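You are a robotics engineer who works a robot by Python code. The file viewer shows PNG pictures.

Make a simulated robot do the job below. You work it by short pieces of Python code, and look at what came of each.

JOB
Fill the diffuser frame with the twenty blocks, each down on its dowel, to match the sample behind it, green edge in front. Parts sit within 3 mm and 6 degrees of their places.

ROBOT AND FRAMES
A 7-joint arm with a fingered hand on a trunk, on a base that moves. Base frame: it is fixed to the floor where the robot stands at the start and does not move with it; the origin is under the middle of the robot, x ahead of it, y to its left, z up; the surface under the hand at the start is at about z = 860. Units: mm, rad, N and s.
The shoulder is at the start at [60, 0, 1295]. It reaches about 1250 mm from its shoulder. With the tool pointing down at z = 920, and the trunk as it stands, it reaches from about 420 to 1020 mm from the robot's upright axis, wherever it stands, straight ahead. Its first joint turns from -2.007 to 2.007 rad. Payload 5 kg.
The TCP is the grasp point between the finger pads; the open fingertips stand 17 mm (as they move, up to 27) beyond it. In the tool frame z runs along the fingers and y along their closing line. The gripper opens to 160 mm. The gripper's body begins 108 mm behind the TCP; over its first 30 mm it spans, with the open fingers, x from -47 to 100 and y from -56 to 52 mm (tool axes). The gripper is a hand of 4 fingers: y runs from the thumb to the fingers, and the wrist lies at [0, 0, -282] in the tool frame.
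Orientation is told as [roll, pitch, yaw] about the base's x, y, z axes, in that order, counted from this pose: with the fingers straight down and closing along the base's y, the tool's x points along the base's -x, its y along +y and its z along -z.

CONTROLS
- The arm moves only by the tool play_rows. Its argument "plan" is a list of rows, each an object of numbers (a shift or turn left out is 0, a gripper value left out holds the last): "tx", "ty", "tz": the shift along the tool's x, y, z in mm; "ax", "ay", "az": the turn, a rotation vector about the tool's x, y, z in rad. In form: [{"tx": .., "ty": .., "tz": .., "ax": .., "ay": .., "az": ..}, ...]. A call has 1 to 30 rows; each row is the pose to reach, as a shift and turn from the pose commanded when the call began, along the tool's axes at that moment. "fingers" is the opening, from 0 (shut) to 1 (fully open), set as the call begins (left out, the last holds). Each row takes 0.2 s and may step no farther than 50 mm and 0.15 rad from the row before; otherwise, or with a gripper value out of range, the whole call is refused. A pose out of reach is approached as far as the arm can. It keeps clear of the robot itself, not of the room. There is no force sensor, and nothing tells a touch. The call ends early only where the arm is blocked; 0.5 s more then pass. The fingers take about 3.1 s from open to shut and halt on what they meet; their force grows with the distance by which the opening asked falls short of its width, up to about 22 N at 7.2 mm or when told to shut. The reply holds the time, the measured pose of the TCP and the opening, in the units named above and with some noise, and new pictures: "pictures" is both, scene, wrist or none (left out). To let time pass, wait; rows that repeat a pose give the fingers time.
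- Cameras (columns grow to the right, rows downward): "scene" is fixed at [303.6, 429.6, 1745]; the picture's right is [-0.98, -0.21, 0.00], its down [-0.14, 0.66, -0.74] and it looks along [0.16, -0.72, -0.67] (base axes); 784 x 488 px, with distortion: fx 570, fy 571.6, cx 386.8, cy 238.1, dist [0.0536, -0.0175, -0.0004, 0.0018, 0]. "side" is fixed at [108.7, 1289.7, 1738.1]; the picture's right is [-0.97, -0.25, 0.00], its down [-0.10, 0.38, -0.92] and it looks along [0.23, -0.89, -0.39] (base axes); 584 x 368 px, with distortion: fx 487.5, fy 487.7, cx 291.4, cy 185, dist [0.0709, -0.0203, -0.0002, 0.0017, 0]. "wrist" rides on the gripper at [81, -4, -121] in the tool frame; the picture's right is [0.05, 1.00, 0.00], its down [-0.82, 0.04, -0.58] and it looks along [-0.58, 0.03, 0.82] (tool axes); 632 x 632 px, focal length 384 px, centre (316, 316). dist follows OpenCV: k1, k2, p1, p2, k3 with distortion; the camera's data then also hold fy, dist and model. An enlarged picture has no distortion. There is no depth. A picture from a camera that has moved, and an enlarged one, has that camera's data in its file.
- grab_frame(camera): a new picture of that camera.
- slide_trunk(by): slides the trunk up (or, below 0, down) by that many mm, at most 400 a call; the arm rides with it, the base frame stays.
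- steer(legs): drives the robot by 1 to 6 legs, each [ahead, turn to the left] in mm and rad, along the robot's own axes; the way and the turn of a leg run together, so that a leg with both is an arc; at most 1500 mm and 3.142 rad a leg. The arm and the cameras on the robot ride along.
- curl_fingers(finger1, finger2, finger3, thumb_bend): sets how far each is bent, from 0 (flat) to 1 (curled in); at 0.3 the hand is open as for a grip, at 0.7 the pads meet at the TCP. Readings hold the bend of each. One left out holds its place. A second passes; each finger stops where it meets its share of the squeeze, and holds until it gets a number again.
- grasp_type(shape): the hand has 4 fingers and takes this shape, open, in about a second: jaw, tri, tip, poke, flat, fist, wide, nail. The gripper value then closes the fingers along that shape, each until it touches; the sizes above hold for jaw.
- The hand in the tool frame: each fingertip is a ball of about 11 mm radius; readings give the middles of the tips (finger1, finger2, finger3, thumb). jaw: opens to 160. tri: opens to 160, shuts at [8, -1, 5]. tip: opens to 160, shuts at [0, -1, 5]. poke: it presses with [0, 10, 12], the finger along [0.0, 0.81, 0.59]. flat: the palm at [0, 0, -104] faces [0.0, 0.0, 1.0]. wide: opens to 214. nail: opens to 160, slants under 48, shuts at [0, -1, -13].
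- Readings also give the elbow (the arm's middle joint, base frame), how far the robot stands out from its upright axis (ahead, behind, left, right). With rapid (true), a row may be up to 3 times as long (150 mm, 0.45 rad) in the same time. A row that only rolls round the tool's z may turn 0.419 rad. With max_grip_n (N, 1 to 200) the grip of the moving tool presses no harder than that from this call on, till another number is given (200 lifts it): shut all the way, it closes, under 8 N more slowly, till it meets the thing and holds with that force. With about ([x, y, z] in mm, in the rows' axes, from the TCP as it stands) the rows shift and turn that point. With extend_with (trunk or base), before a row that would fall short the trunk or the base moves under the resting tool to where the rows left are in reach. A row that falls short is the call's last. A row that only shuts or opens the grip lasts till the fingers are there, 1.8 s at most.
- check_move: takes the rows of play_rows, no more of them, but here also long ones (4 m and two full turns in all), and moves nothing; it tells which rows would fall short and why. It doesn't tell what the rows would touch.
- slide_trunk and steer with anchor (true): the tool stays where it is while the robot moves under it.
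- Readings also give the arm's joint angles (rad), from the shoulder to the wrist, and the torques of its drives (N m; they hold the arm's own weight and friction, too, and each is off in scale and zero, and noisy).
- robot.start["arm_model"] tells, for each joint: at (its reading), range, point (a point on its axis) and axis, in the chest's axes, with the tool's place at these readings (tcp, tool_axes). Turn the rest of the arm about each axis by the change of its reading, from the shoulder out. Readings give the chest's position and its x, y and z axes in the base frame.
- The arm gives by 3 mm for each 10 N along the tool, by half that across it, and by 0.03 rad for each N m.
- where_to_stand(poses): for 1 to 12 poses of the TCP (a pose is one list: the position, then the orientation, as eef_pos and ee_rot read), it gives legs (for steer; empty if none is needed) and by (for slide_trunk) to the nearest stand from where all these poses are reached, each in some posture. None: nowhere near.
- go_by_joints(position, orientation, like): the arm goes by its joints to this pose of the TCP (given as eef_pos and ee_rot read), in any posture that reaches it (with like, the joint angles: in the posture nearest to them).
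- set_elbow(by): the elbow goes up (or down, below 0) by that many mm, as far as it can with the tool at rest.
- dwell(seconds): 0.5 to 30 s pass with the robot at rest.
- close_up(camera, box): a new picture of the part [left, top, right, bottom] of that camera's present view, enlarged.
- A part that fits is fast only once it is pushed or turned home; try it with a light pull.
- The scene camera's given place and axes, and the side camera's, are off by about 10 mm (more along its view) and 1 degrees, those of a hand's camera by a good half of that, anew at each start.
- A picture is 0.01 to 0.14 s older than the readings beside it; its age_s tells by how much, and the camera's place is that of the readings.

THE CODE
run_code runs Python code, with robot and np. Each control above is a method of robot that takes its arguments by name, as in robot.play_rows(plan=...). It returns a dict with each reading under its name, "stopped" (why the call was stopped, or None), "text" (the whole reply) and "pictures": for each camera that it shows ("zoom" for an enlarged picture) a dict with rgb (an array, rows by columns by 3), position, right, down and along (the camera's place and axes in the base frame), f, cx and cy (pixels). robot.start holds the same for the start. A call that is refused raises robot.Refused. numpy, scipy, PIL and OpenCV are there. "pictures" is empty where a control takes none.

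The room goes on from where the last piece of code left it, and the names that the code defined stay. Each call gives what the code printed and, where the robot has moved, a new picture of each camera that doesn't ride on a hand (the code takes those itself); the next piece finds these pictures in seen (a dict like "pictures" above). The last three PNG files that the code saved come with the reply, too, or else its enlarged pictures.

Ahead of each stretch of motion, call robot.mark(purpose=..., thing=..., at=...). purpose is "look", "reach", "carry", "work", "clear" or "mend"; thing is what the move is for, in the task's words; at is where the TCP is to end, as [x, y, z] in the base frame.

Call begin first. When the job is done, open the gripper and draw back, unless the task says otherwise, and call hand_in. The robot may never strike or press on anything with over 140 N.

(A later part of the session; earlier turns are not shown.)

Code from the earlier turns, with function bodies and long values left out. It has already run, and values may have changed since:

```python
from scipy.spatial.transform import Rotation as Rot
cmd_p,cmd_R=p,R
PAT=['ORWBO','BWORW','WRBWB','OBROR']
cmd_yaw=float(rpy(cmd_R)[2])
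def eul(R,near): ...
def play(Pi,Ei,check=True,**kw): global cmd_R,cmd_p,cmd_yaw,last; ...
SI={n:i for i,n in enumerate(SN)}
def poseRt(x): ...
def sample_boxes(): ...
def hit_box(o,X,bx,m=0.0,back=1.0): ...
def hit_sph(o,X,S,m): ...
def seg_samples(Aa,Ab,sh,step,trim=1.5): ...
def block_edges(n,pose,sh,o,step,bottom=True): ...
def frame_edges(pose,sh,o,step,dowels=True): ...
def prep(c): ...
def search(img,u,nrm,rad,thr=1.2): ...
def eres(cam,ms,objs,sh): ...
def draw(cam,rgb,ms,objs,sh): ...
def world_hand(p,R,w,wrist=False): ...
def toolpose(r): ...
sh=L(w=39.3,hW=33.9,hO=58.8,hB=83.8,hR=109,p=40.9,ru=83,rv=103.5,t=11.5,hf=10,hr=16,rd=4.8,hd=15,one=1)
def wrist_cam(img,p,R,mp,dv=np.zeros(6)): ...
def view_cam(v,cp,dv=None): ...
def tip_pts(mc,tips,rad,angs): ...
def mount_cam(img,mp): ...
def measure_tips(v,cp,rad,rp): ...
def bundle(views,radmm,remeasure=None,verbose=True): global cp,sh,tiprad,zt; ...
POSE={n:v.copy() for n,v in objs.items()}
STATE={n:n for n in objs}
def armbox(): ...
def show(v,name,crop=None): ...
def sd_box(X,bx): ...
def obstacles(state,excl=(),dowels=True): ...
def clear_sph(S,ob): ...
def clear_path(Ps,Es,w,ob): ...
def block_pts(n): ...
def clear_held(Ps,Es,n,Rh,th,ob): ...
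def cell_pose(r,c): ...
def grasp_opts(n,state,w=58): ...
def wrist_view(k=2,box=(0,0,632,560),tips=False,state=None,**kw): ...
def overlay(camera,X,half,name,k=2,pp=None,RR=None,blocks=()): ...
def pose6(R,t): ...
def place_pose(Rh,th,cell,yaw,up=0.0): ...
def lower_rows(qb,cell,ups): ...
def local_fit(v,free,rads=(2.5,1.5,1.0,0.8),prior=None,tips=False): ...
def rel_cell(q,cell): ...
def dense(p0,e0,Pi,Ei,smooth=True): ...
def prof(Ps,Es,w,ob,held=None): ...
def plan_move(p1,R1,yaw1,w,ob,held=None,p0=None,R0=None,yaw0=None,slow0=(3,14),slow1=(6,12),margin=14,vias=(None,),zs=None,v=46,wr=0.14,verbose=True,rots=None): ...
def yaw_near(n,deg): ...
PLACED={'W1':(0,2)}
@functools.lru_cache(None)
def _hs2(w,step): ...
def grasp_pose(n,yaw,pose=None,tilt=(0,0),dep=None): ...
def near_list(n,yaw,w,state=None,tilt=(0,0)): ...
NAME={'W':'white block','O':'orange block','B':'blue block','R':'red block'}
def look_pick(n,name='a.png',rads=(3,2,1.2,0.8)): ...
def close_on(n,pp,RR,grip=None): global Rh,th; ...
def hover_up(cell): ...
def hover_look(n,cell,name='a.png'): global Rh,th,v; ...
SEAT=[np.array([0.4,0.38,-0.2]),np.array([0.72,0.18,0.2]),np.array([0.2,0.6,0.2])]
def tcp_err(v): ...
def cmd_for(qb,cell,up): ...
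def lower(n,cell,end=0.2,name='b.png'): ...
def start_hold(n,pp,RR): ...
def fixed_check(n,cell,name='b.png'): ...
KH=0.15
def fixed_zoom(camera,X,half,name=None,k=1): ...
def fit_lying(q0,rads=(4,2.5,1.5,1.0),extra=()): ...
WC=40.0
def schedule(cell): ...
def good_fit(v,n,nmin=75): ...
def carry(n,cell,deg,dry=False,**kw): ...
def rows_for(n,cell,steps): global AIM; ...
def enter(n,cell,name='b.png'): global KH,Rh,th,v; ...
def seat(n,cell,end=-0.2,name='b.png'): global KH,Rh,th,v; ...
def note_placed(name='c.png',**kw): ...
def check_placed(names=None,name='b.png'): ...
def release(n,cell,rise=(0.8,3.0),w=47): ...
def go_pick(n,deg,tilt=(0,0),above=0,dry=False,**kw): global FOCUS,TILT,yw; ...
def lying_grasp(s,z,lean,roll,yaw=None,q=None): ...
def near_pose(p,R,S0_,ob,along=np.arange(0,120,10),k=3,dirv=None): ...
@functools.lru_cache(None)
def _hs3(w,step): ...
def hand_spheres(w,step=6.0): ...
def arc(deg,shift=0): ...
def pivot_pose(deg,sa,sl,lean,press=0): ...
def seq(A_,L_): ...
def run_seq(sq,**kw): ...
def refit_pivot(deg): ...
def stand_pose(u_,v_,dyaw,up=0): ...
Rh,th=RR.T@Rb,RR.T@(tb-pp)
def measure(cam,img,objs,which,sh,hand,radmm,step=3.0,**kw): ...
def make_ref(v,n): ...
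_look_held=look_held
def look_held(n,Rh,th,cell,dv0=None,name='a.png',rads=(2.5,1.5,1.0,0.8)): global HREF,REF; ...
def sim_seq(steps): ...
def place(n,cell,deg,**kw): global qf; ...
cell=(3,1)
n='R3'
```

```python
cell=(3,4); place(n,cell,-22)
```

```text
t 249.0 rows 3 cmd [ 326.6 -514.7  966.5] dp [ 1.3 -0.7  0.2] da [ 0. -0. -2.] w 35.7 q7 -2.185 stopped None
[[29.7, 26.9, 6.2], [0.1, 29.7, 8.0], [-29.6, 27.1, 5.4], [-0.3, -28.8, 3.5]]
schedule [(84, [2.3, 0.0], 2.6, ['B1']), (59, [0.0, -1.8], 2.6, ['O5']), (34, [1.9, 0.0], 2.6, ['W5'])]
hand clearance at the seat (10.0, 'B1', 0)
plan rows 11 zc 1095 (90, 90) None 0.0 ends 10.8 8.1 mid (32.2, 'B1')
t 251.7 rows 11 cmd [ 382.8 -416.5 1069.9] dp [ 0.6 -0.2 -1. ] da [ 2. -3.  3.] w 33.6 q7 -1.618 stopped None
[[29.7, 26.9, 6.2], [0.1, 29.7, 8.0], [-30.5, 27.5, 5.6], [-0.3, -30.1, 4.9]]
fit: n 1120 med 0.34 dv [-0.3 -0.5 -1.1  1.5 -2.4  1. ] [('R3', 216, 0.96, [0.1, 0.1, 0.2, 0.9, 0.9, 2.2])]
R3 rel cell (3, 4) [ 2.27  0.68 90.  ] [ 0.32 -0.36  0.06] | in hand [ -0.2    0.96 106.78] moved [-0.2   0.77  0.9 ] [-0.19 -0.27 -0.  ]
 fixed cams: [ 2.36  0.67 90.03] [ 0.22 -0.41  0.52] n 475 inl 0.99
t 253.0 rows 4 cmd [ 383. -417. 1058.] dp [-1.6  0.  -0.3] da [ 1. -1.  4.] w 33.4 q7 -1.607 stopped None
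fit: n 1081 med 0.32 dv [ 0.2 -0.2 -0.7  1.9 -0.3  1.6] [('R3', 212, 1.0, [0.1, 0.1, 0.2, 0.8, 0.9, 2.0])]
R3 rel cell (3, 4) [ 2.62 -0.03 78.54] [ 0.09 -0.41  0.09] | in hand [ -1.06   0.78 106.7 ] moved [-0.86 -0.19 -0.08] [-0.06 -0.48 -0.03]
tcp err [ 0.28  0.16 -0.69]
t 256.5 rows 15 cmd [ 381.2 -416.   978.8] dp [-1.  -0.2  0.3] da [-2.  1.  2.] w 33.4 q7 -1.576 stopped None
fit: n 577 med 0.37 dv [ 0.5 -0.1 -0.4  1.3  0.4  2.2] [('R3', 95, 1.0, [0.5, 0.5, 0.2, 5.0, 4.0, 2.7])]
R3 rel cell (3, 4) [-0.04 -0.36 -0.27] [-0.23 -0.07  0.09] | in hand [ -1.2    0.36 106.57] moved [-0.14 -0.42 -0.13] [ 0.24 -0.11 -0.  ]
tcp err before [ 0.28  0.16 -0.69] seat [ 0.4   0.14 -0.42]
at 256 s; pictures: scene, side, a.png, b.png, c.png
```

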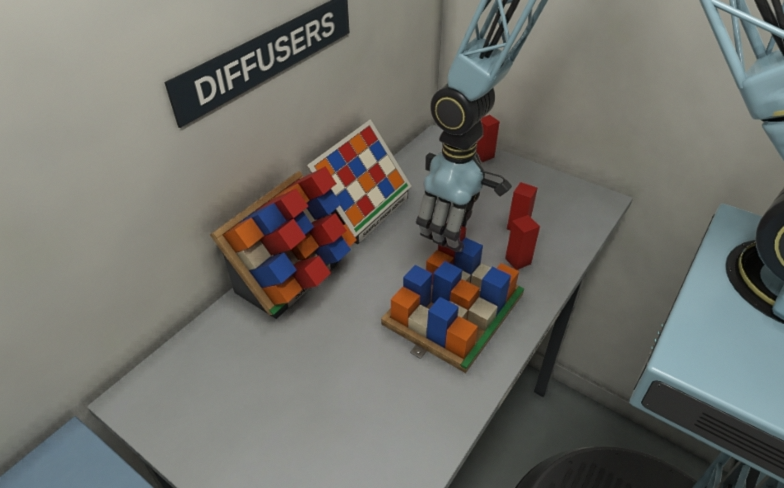

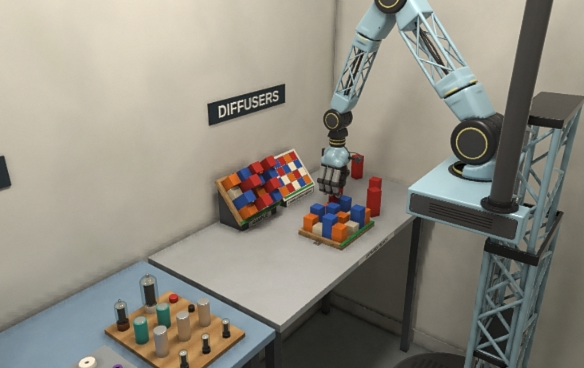

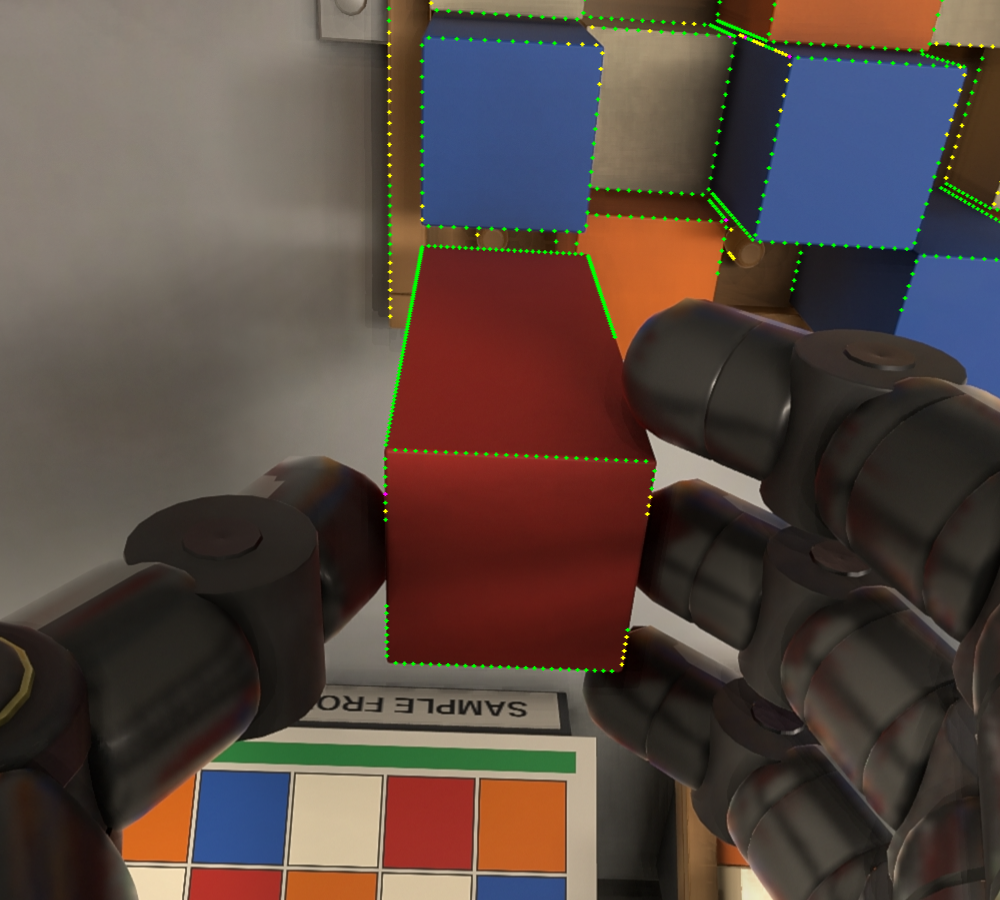

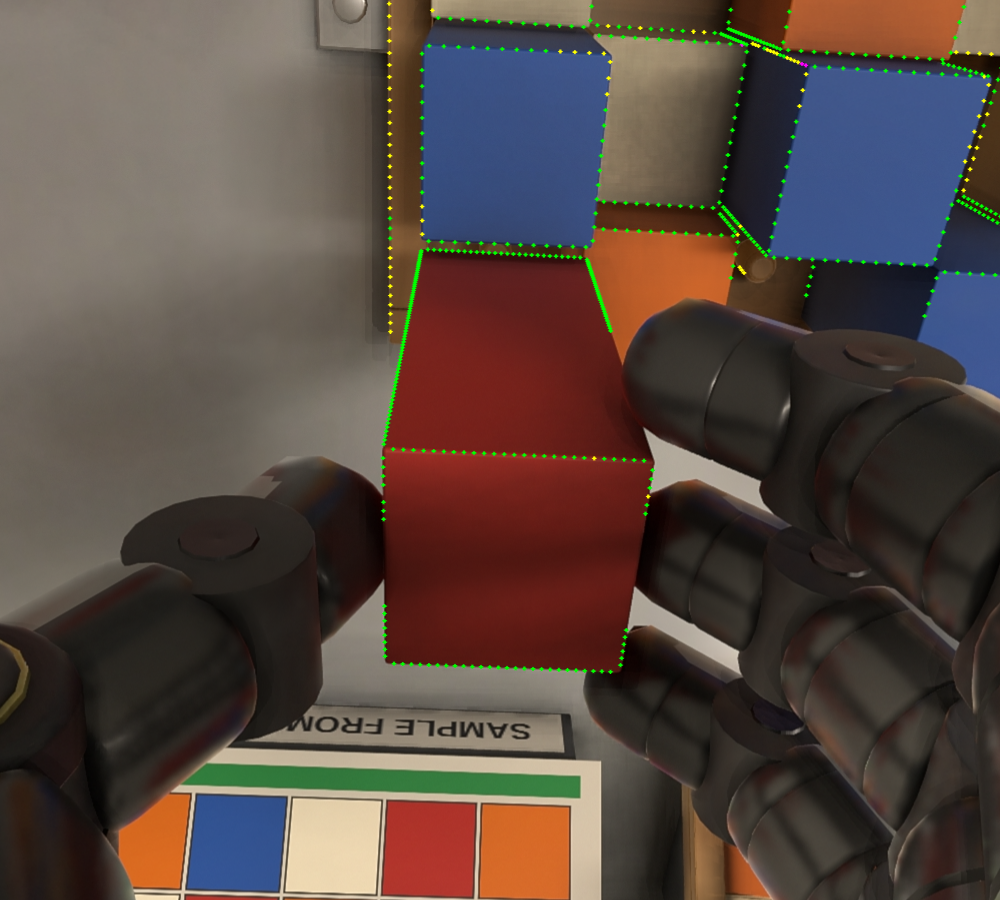

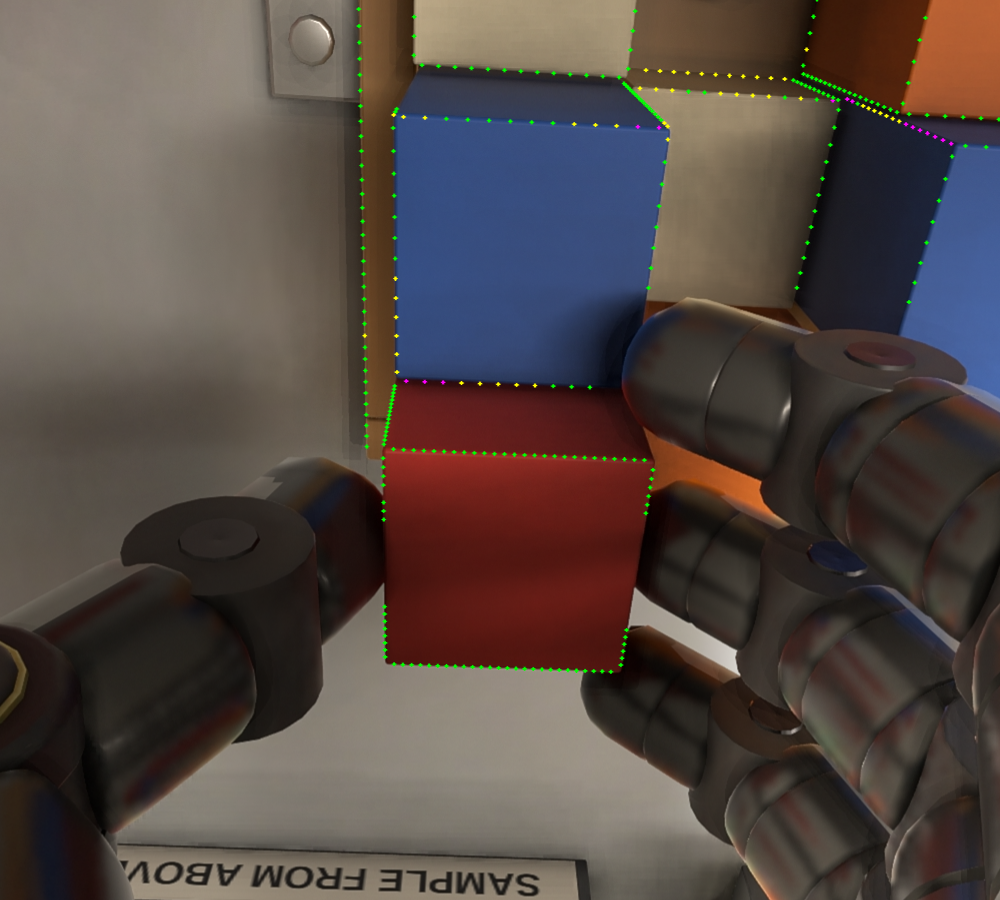

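```python
release(n,cell); n='R5'; go_pick(n,-49); v,pp,RR=look_pick(n); note_placed()
for c in [(1,3),(3,2),(2,1),(0,1)]: print(c,schedule(c))
```

```text
t 258.0 rows 2 cmd [ 381.2 -416.   981.8] dp [ 1.5 -0.5 -0.6] da [-3.  0.  3.] w 47.1 q7 -1.576 stopped None
plan rows 10 zc 1031 (90, 90) None 0.0 ends 3.5 4.6 mid (22.6, 'R3')
t 260.5 rows 10 cmd [ 241.1 -478.8  965.8] dp [-0.1 -1.1  0.7] da [-3.  1.  2.] w 51.1 q7 -1.543 stopped None
fit: n 618 med 0.23 dv [ 1.   0.3 -0.5 -3.2  1.2  2.5] [('R5', 274, 1.0, [0.1, 0.1, 0.0, 0.1, 0.1, 2.2])]
R5 moved [0.09 0.1 ] -0.85 top in tool [ 0.79 -0.06 -3.77] yaw err -0.99
 placed W1 (0, 2) [-0.04  0.21  0.04] yaw 0.11 n 230 inl 0.99
 placed W3 (1, 1) [0.23 0.1  0.01] yaw 0.34 n 43 inl 1.0
 placed W4 (1, 4) [ 0.04 -0.11  0.19] yaw 0.12 n 64 inl 0.99
 placed W5 (2, 3) [-0.02 -0.21  0.41] yaw 0.09 n 29 inl 1.0
 placed W2 (2, 0) [-0.16 -0.16  0.03] yaw 0.27 n 132 inl 0.96
 placed O1 (0, 0) [-0.18 -0.28  0.22] yaw 0.25 n 307 inl 0.99
 placed O4 (1, 2) [0.3  0.28 0.25] yaw 0.07 n 205 inl 0.95
 placed O2 (3, 0) [ 0.14 -0.57 -0.01] yaw 0.39 n 254 inl 1.0
 placed O5 (3, 3) [0.29 0.02 0.03] yaw 0.11 n 104 inl 0.99
 placed O3 (0, 4) [ 0.27 -0.63 -0.02] yaw 0.81 n 125 inl 0.99
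 placed B5 (0, 3) [ 0.3  -0.33 -0.05] yaw 0.23 n 330 inl 0.99
 placed B4 (1, 0) [-0.13 -0.34  0.08] yaw 0.64 n 306 inl 0.87
 placed B1 (2, 4) [0.15 0.24 0.05] yaw 0.83 n 291 inl 0.94
 placed B2 (2, 2) [-0.13 -0.56  0.01] yaw 0.23 n 264 inl 0.97
 placed B3 (3, 1) [-0.07 -0.17 -0.13] yaw -0.12 n 293 inl 0.9
 placed R3 (3, 4) [-0.22 -0.49  0.15] yaw 0.62 n 250 inl 1.0
(1, 3) [(np.float64(84.20041719058713), array([0.2, 0. , 0. ]), 0.69, ['B5', 'B1', 'B2']), (np.float64(59.20189587320793), array([ 0.7, -0.4,  0. ]), 1.33, ['O4', 'O3']), (np.float64(34.44082602910821), array([0., 0., 0.]), 1.14, ['W1', 'W4', 'W5'])]
(3, 2) [(np.float64(84.20041719058713), array([ 1.7, -1.9,  0. ]), 2.6, ['B2', 'B3']), (np.float64(59.20189587320793), array([0. , 0.7, 0. ]), 1.47, ['O5']), (np.float64(34.44082602910821), array([1.9, 0. , 0. ]), 2.6, ['W5'])]
(2, 1) [(np.float64(84.20041719058713), array([-0.5, -0.1,  0. ]), 1.2, ['B4', 'B2', 'B3']), (np.float64(59.20189587320793), array([-0.8,  1. ,  0. ]), 1.9, ['O4', 'O2']), (np.float64(34.44082602910821), array([ 0.6, -0.5,  0. ]), 1.08, ['W3', 'W2'])]
(0, 1) [(np.float64(84.20041719058713), array([-1.5,  0. ,  0. ]), 2.6, ['B4']), (np.float64(59.20189587320793), array([-1.2, -2.2,  0. ]), 2.6, ['O1', 'O4']), (np.float64(34.44082602910821), array([0. , 0.3, 0. ]), 0.97, ['W1', 'W3'])]
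at 260 s; pictures: scene, side, a.png, c.png
```

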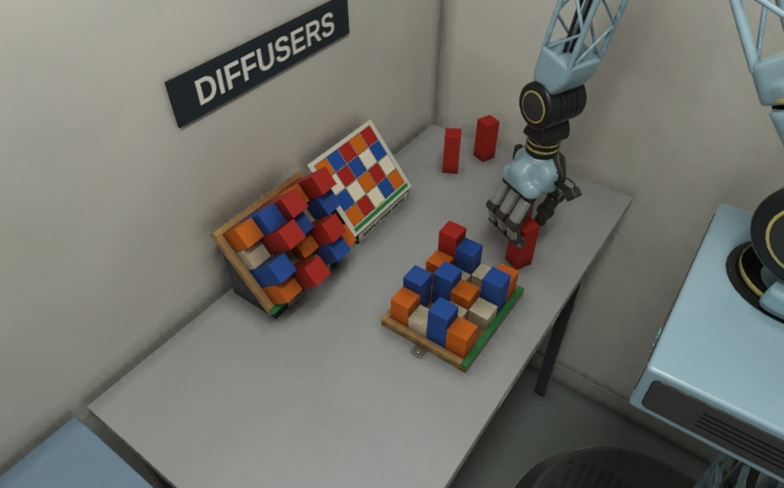

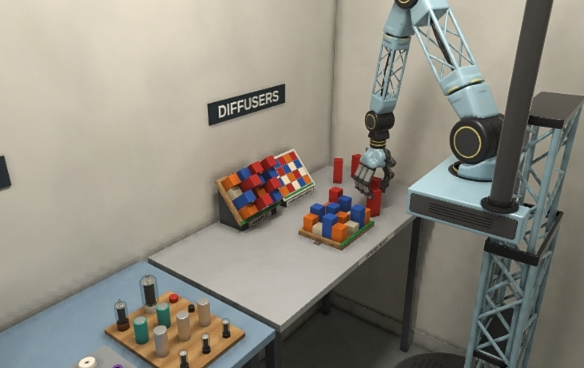

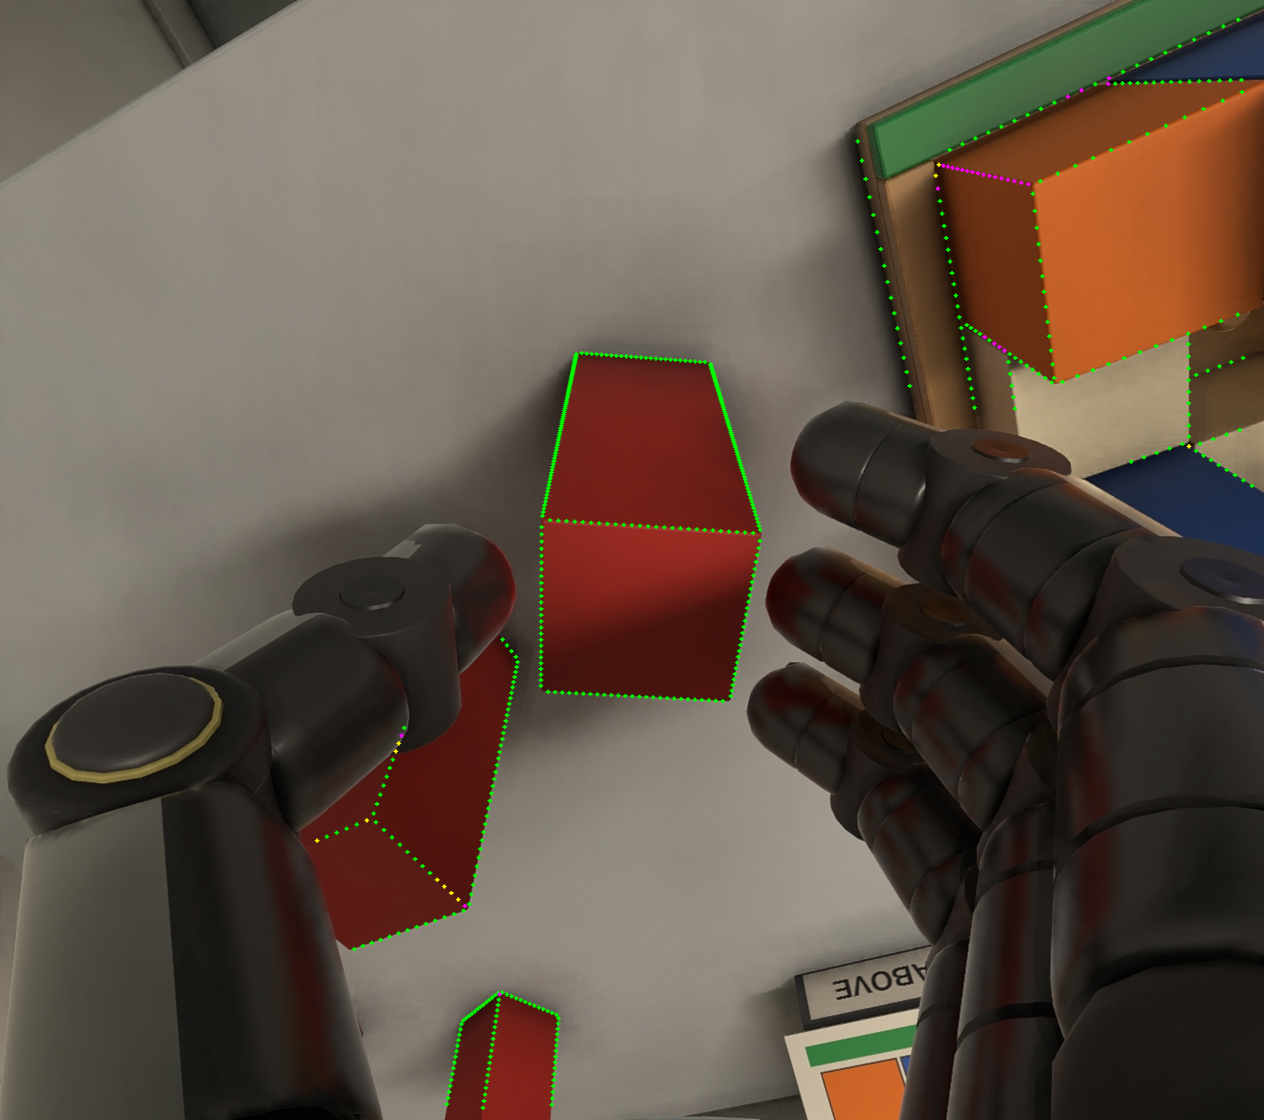

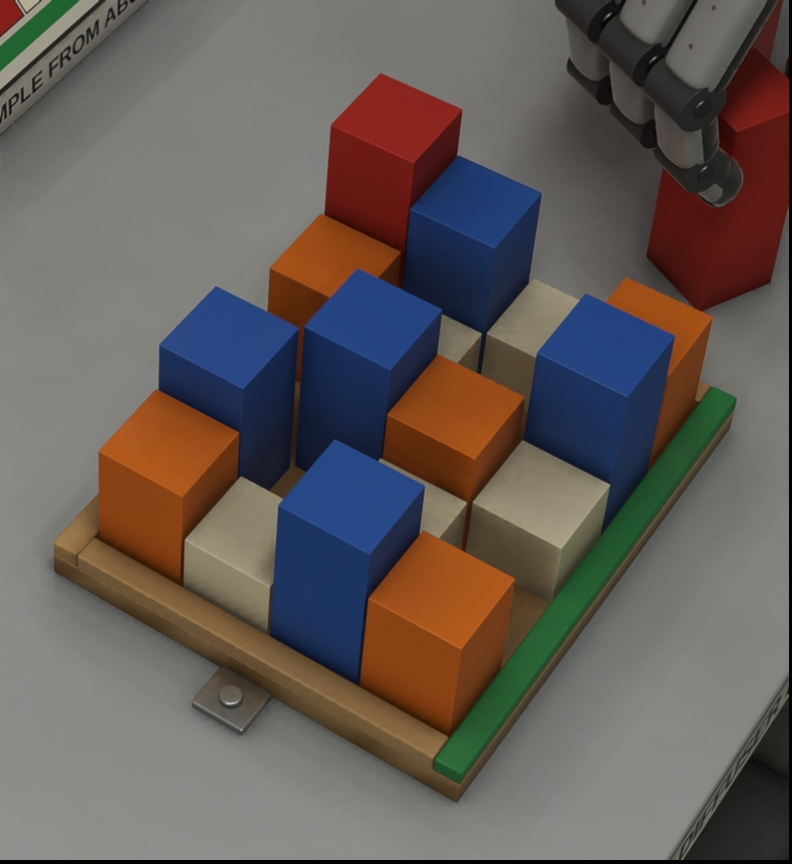

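```python
import dis,io,re
import linecache
def last_def(name):
    out=None
    for k in sorted([k for k in linecache.cache if k.startswith('code')],key=lambda s:int(s[4:])):
        L=linecache.cache[k][2]
        for i,l in enumerate(L):
            m=re.search(r'def '+name+r'\(',l)
            if m and 'last_def' not in l:
                j=i+1
                while j<len(L) and (L[j].startswith(' ') or not L[j].strip()): j+=1
                out=(k,''.join(L[i:j]))
    return out
for f in ['schedule','enter','seat','carry','rows_for','place_pose','_look_held','hover_up','tcp_err','plan_move','note_placed','cell_pose']:
    o=last_def(f); print('#',f,o[0] if o else None); print(o[1] if o else '')
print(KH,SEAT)
```

```text
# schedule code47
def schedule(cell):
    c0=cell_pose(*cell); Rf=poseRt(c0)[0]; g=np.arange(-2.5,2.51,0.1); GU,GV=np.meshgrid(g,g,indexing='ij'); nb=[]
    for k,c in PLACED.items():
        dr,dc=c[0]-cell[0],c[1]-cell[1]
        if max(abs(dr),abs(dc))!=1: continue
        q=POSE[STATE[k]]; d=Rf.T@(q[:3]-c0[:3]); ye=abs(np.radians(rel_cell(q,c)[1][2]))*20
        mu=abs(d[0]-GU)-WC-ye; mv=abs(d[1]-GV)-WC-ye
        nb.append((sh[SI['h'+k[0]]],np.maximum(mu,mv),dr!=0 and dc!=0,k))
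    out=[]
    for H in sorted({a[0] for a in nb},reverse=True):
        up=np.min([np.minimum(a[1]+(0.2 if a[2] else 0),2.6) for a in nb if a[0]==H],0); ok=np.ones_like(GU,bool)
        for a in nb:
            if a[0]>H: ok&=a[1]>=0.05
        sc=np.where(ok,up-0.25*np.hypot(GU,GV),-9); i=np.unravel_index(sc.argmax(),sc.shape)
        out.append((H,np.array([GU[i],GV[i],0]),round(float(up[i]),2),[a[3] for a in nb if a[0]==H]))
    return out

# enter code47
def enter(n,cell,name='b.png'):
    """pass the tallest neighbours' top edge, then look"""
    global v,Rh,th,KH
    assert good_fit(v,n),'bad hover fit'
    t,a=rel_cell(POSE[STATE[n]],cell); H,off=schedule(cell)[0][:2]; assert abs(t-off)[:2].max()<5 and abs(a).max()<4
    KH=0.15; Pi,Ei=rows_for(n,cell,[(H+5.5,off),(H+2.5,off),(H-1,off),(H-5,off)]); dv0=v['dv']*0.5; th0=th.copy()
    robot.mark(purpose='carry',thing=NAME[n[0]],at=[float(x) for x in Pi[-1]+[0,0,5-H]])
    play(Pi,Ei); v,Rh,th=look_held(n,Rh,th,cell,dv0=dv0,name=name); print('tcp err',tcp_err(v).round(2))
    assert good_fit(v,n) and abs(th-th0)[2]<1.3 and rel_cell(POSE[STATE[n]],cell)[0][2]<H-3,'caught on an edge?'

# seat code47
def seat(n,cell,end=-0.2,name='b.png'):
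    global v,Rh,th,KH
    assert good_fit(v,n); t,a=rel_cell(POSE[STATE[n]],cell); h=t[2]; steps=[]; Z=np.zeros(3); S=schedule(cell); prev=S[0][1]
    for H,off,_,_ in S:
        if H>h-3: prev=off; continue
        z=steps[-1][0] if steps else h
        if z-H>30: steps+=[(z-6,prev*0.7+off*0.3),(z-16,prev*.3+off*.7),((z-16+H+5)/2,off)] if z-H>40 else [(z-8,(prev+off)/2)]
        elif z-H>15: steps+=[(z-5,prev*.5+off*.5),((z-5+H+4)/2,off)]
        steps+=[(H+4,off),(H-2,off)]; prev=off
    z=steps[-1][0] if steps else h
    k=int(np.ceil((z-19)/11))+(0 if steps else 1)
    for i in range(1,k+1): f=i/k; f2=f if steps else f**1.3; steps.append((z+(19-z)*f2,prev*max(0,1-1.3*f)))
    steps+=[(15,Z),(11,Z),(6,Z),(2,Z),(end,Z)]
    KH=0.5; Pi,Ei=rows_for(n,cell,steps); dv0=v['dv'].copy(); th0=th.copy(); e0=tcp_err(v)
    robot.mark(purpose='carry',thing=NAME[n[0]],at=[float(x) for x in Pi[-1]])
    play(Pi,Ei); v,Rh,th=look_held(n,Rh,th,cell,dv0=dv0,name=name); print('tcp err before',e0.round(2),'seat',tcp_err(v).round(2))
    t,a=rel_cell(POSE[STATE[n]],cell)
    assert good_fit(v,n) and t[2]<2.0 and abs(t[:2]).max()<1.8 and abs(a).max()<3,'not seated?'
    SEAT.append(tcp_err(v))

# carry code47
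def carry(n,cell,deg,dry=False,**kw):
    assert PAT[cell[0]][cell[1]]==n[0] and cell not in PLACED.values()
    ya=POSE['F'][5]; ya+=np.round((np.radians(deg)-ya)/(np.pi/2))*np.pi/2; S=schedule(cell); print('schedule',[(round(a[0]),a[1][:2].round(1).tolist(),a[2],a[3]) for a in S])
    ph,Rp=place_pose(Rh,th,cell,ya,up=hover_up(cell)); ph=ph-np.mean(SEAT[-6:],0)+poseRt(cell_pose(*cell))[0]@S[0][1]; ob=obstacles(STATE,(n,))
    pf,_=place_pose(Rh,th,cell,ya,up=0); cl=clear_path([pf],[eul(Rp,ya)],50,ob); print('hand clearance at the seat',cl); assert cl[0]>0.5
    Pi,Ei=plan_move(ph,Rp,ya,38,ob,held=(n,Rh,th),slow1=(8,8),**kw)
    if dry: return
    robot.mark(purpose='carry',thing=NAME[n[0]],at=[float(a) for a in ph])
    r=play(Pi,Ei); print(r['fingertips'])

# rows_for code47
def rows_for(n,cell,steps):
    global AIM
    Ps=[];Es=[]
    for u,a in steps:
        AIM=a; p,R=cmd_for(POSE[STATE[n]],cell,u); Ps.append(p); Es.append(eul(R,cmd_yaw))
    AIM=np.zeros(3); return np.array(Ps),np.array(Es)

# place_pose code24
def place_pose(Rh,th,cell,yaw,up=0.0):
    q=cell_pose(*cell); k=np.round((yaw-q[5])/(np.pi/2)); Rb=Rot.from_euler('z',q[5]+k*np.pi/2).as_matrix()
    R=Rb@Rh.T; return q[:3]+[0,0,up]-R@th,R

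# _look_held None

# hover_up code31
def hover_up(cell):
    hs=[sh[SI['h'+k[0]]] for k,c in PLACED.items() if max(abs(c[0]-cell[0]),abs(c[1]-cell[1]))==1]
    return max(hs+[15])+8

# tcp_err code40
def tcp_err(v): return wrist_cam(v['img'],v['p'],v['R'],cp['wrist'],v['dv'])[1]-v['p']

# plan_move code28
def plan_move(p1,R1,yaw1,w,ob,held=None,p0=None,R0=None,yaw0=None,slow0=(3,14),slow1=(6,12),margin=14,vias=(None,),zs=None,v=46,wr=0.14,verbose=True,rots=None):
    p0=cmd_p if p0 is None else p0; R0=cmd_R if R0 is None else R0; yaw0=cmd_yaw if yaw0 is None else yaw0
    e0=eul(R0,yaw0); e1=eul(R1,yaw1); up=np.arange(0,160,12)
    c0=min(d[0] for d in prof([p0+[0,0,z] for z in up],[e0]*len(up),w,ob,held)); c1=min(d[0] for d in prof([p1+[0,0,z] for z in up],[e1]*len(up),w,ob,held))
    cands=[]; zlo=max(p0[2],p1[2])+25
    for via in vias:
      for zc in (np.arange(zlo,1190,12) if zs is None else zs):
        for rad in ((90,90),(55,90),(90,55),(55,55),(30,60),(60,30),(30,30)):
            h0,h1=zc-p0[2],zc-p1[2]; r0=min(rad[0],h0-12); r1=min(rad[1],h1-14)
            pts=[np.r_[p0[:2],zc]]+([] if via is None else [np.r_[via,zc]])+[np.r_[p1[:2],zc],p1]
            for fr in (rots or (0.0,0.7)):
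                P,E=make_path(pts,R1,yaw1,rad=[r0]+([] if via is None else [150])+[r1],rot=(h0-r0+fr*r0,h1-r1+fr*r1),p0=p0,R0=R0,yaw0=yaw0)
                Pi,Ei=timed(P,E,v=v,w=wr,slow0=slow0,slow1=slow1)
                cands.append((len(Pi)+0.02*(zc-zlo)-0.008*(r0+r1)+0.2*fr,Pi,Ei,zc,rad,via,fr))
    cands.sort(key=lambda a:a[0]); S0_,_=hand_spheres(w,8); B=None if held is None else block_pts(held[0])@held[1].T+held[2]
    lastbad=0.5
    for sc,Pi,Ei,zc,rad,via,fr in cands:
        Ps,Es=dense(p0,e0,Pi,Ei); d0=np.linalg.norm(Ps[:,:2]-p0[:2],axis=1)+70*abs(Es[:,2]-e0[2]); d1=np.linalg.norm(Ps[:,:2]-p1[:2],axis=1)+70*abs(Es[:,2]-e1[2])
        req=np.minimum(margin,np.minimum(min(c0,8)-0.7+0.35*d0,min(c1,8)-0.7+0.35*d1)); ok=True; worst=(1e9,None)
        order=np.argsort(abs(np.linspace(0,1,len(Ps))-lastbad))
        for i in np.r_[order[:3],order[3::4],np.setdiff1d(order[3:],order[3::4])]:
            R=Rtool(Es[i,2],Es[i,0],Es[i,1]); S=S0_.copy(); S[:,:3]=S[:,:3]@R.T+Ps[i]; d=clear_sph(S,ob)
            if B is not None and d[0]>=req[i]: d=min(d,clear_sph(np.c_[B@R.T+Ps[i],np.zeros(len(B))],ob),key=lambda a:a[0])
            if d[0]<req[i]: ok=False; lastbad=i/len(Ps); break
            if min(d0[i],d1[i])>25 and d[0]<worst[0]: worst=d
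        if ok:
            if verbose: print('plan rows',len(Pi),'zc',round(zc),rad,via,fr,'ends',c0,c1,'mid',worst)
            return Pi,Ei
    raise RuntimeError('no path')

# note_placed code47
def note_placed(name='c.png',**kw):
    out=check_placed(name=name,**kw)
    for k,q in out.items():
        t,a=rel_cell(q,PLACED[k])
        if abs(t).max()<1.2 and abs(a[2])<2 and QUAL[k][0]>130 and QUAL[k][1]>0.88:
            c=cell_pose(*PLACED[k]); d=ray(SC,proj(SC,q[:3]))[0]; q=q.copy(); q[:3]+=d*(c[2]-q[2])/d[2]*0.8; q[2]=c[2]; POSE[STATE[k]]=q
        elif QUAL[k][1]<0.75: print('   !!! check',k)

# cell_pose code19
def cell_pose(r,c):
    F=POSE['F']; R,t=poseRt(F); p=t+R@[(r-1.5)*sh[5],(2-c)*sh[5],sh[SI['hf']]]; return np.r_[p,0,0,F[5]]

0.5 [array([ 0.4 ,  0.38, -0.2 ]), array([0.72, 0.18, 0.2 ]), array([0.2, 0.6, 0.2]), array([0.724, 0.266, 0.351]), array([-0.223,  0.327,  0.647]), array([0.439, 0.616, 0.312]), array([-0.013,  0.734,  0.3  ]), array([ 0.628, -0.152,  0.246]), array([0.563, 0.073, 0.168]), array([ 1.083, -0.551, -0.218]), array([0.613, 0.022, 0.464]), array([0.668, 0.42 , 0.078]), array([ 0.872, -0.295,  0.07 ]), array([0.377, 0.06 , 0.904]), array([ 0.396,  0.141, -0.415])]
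at 260 s; pictures: none, as the robot has not moved
```

```python
for f in ['cmd_for','look_held','dense','prof','block_pts','clear_path','check_placed']:
    o=last_def(f); print('#',f,o[0] if o else None); print(o[1] if o else '')
c=_look_held.__code__; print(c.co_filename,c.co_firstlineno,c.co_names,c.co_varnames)
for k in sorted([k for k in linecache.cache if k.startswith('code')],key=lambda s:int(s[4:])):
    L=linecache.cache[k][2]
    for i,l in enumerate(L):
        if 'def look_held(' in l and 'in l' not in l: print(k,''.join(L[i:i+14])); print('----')
print(WC,sh[5])
for k,c in PLACED.items(): print(k,c,*rel_cell(POSE[STATE[k]],c))
```

```text
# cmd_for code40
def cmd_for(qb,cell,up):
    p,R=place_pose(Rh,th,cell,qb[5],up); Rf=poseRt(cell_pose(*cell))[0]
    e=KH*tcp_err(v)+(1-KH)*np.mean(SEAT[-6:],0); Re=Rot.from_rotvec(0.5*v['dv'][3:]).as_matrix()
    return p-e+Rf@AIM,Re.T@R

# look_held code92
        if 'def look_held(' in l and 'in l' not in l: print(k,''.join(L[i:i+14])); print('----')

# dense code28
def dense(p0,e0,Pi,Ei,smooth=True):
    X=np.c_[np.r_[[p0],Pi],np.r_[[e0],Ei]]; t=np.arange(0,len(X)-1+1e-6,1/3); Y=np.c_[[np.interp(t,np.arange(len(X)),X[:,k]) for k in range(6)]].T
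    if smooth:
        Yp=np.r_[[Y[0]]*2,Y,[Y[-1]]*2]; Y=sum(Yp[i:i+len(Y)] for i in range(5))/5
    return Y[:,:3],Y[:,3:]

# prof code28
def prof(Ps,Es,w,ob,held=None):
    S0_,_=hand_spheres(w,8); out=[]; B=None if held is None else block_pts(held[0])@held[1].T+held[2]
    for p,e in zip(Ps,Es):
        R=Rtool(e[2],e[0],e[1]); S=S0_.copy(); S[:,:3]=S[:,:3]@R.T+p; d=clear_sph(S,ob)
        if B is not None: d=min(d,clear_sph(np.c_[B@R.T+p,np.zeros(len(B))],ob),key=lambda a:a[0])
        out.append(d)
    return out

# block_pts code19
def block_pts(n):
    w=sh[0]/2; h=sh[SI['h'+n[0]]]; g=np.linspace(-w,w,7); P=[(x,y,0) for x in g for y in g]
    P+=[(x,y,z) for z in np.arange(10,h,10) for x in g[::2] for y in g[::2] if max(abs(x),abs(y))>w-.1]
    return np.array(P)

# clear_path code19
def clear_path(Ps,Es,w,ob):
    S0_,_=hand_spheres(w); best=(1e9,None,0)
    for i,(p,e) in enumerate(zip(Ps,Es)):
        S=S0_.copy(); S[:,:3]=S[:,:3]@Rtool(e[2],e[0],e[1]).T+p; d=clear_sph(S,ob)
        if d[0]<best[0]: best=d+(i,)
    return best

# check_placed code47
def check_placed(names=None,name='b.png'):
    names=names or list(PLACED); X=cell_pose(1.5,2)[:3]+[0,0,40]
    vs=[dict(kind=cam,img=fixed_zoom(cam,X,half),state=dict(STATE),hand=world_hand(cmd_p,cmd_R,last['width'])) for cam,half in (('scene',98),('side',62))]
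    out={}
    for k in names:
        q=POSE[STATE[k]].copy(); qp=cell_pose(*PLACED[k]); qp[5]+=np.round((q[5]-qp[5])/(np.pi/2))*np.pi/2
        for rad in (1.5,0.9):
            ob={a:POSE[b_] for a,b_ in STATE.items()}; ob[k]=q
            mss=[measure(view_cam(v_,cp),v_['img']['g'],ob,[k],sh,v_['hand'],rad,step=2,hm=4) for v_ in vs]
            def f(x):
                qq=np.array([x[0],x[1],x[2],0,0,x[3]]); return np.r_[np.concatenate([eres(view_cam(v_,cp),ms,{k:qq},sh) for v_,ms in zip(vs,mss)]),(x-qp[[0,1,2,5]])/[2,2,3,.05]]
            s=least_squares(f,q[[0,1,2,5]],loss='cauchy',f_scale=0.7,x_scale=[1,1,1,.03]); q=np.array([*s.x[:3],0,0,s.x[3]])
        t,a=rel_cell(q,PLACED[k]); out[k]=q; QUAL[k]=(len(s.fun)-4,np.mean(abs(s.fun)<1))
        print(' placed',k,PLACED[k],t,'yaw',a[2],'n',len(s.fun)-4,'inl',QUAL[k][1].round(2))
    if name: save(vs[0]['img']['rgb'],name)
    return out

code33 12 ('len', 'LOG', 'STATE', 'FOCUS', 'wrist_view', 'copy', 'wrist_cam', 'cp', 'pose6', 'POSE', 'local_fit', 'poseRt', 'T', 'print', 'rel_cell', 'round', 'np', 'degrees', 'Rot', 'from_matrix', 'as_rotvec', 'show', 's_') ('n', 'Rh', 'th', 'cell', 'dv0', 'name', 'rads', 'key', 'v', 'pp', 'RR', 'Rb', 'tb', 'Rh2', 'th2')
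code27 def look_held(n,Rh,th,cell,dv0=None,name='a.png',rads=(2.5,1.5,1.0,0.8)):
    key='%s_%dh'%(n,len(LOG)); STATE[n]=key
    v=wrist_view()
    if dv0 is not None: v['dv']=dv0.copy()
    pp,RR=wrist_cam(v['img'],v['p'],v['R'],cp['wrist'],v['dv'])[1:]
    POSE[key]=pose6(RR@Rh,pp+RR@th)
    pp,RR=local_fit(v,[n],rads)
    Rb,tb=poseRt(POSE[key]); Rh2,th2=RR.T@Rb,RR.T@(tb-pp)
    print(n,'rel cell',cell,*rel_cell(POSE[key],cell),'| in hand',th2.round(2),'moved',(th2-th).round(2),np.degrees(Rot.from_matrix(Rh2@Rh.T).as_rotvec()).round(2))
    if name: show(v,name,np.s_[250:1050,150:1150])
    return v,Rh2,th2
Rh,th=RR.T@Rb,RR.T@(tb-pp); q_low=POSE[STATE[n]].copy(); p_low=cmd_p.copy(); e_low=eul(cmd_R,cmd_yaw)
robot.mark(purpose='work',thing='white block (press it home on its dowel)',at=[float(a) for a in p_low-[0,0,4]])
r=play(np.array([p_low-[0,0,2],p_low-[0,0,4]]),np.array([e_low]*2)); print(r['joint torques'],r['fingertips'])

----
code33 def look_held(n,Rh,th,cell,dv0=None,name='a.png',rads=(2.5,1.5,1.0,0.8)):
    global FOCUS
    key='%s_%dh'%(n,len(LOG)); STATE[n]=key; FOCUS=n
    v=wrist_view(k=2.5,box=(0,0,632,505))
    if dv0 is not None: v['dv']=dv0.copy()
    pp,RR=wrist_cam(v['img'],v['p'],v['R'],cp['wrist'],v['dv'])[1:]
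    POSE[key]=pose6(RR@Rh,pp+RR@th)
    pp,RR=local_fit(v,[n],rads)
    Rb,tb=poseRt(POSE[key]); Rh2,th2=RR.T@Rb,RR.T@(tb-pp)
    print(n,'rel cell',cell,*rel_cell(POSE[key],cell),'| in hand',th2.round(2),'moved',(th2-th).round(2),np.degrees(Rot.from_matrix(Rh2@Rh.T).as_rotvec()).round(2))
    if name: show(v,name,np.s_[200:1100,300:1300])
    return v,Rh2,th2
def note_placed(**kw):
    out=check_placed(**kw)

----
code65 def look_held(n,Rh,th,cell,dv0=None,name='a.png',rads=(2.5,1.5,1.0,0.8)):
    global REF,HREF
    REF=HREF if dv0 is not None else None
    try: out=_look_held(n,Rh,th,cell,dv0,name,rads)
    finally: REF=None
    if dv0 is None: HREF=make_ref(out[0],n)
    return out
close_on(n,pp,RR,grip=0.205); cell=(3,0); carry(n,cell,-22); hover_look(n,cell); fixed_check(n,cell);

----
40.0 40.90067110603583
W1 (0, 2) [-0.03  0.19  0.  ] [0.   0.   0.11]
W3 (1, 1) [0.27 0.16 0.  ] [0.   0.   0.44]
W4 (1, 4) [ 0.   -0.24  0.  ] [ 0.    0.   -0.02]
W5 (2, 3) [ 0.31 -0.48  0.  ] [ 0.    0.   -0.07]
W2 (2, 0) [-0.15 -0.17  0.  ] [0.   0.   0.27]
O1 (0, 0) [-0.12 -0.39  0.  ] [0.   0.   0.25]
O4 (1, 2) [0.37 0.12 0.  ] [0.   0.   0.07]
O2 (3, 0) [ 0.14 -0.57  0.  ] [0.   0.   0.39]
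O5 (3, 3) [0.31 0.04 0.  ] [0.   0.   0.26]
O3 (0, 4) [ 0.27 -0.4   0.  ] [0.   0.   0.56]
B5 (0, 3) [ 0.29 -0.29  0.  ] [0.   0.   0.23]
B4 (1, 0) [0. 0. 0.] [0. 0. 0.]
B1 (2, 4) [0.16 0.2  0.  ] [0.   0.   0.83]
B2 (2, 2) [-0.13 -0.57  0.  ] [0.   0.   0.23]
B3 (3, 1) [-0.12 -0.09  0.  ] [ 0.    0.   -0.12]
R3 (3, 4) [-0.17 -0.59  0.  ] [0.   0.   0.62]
at 260 s; pictures: none, as the robot has not moved
```

```python
q=cell_pose(1,0); Rf=poseRt(q)[0]; q[:3]+=Rf@[-0.13,-0.34,0]; q[5]+=np.radians(0.6); POSE['B4f']=q
def lean_pose(cell,yaw,z,off,lean):
    q=cell_pose(*cell); Rf=poseRt(q)[0]; k=np.round((yaw-q[5])/(np.pi/2))
    Rb=Rot.from_rotvec(Rf@np.radians([-lean[1],lean[0],0])).as_matrix()@Rot.from_euler('z',q[5]+k*np.pi/2).as_matrix()
    R=Rb@Rh.T; return q[:3]+Rf@[off[0],off[1],z]-R@th,R,q[5]+k*np.pi/2
def edge(zf,off,lean):
    # waypoint given by the lowest bottom edge -> bottom centre
    a=np.radians(lean); return (zf+20*abs(np.sin(a)).sum(),np.array(off)-np.sign(a)*20*(np.cos(a)-1),lean)
def carry2(n,cell,deg,wp,dry=False,**kw):
    assert PAT[cell[0]][cell[1]]==n[0] and cell not in PLACED.values()
    ph,Rp,ya=lean_pose(cell,np.radians(deg),*wp); ph=ph-np.mean(SEAT[-6:],0); ob=obstacles(STATE,(n,))
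    pf,Rq=place_pose(Rh,th,cell,ya,up=0); cl=clear_path([pf],[eul(Rq,ya)],50,ob); print('hand clearance at the seat',cl); assert cl[0]>0.5
    Pi,Ei=plan_move(ph,Rp,ya,38,ob,held=(n,Rh,th),slow1=(8,8),**kw)
    if dry: return
    robot.mark(purpose='carry',thing=NAME[n[0]],at=[float(a) for a in ph])
    r=play(Pi,Ei); print(r['fingertips'])
def lean_rows(n,cell,wps,kh):
    Ps=[];Es=[]; e=kh*tcp_err(v)+(1-kh)*np.mean(SEAT[-6:],0); Re=Rot.from_rotvec(0.5*v['dv'][3:]).as_matrix()
    for wp in wps:
        p,R,_=lean_pose(cell,POSE[STATE[n]][5],*wp); Ps.append(p-e); Es.append(eul(Re.T@R,cmd_yaw))
    return np.array(Ps),np.array(Es)
def lower(n,cell,wps,kh,name,dvk=1.0):
    global v,Rh,th
    assert good_fit(v,n),'bad fit'
    Pi,Ei=lean_rows(n,cell,wps,kh); dv0=v['dv']*dvk; th0=th.copy()
    assert np.linalg.norm(Pi[0]-cmd_p)<12
    robot.mark(purpose='carry',thing=NAME[n[0]],at=[float(x) for x in Pi[-1]-[0,0,max(wps[-1][0],0)]])
    play(Pi,Ei); v,Rh,th=look_held(n,Rh,th,cell,dv0=dv0,name=name); print('tcp err',tcp_err(v).round(2))
    t,a=rel_cell(POSE[STATE[n]],cell)
    assert good_fit(v,n) and abs(th-th0)[2]<1.5 and t[2]<wps[-1][0]+2.2 and abs(a).max()<abs(np.array(wps[-1][2])).max()+2.5,'caught on an edge?'
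HB=sh[SI['hB']]; HO=sh[SI['hO']]; HW=sh[SI['hW']]
cell=(1,3)
close_on(n,pp,RR); carry2(n,cell,-22,edge(HB+7,(2.0,-0.4),(-7,0))); hover_look(n,cell); qf=fixed_check(n,cell,'b.png')
W=[edge(HB+4,(2.0,-.4),(-7,0)),edge(HB+1,(1.9,-.4),(-7,0)),edge(HB-1.3,(0.9,-.4),(-7,0)),edge(HB-3.2,(-.6,-.4),(-7,0)),edge(HB-6,(-.5,-.4),(-4.5,0)),edge(HB-9,(-.2,-.5),(-2,0)),edge(HB-12.5,(.1,-.7),(0,0))]
print([ (round(w[0],1),w[1].round(2).tolist(),w[2]) for w in W]); Pi,Ei=lean_rows(n,cell,W,0.15); print(cmd_p.round(1)); print(Pi.round(1),np.degrees(Ei).round(2))
```

```text
t 261.6 rows 3 cmd [ 240.7 -478.   966.5] dp [ 0.2 -0.4 -1.5] da [2. 4. 3.] w 35.3 q7 -1.536 stopped None
[[29.8, 25.0, 5.7], [-0.7, 30.6, 7.0], [-29.7, 26.0, 5.1], [-0.2, -27.6, 3.5]]
hand clearance at the seat (2.4, 'B2', 0)
plan rows 12 zc 1096 (90, 90) None 0.0 ends 45.3 7.3 mid (31.4, 'B5')
t 264.5 rows 12 cmd [ 310.6 -342.5 1070.6] dp [-0.4 -0.1 -0.4] da [ 2.  4. -1.] w 32.3 q7 -1.485 stopped None
[[29.8, 25.0, 5.7], [0.4, 30.2, 8.0], [-30.4, 25.6, 5.5], [-0.2, -30.0, 4.7]]
Traceback (most recent call last):
  File "code33", line 19, in look_held
    pp,RR=local_fit(v,[n],rads)
          ~~~~~~~~~^^^^^^^^^^^^
  File "code27", line 6, in local_fit
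    ms=[m for m in measure(view_cam(v,cp),v['img']['g'],ob,[k for k in ob if k not in v.get('skip',())],sh,v['hand'],rad,step=v.get('step',3)) if len(m[1])>=6]
                   ~~~~~~~^^^^^^^^^^^^^^^^^^^^^^^^^^^^^^^^^^^^^^^^^^^^^^^^^^^^^^^^^^^^^^^^^^^^^^^^^^^^^^^^^^^^^^^^^^^^^^^^^^^^^^^^^^^^^^^^^^^^
  File "code65", line 4, in measure
    out=_measure2(cam,img,objs,which,sh,hand,radmm,step=step,**kw)
  File "code33", line 9, in measure
    for k in which: out+=_measure(cam,img,objs,[k],sh,hand,radmm,step=(min(step,1.5) if k==FOCUS else step),**kw)
                         ~~~~~~~~^^^^^^^^^^^^^^^^^^^^^^^^^^^^^^^^^^^^^^^^^^^^^^^^^^^^^^^^^^^^^^^^^^^^^^^^^^^^^^^^
TypeError: 'list' object is not callable
at 264 s; pictures: scene, side, 1225_zoom.png, 1226_zoom.png, 1227_zoom.png
```

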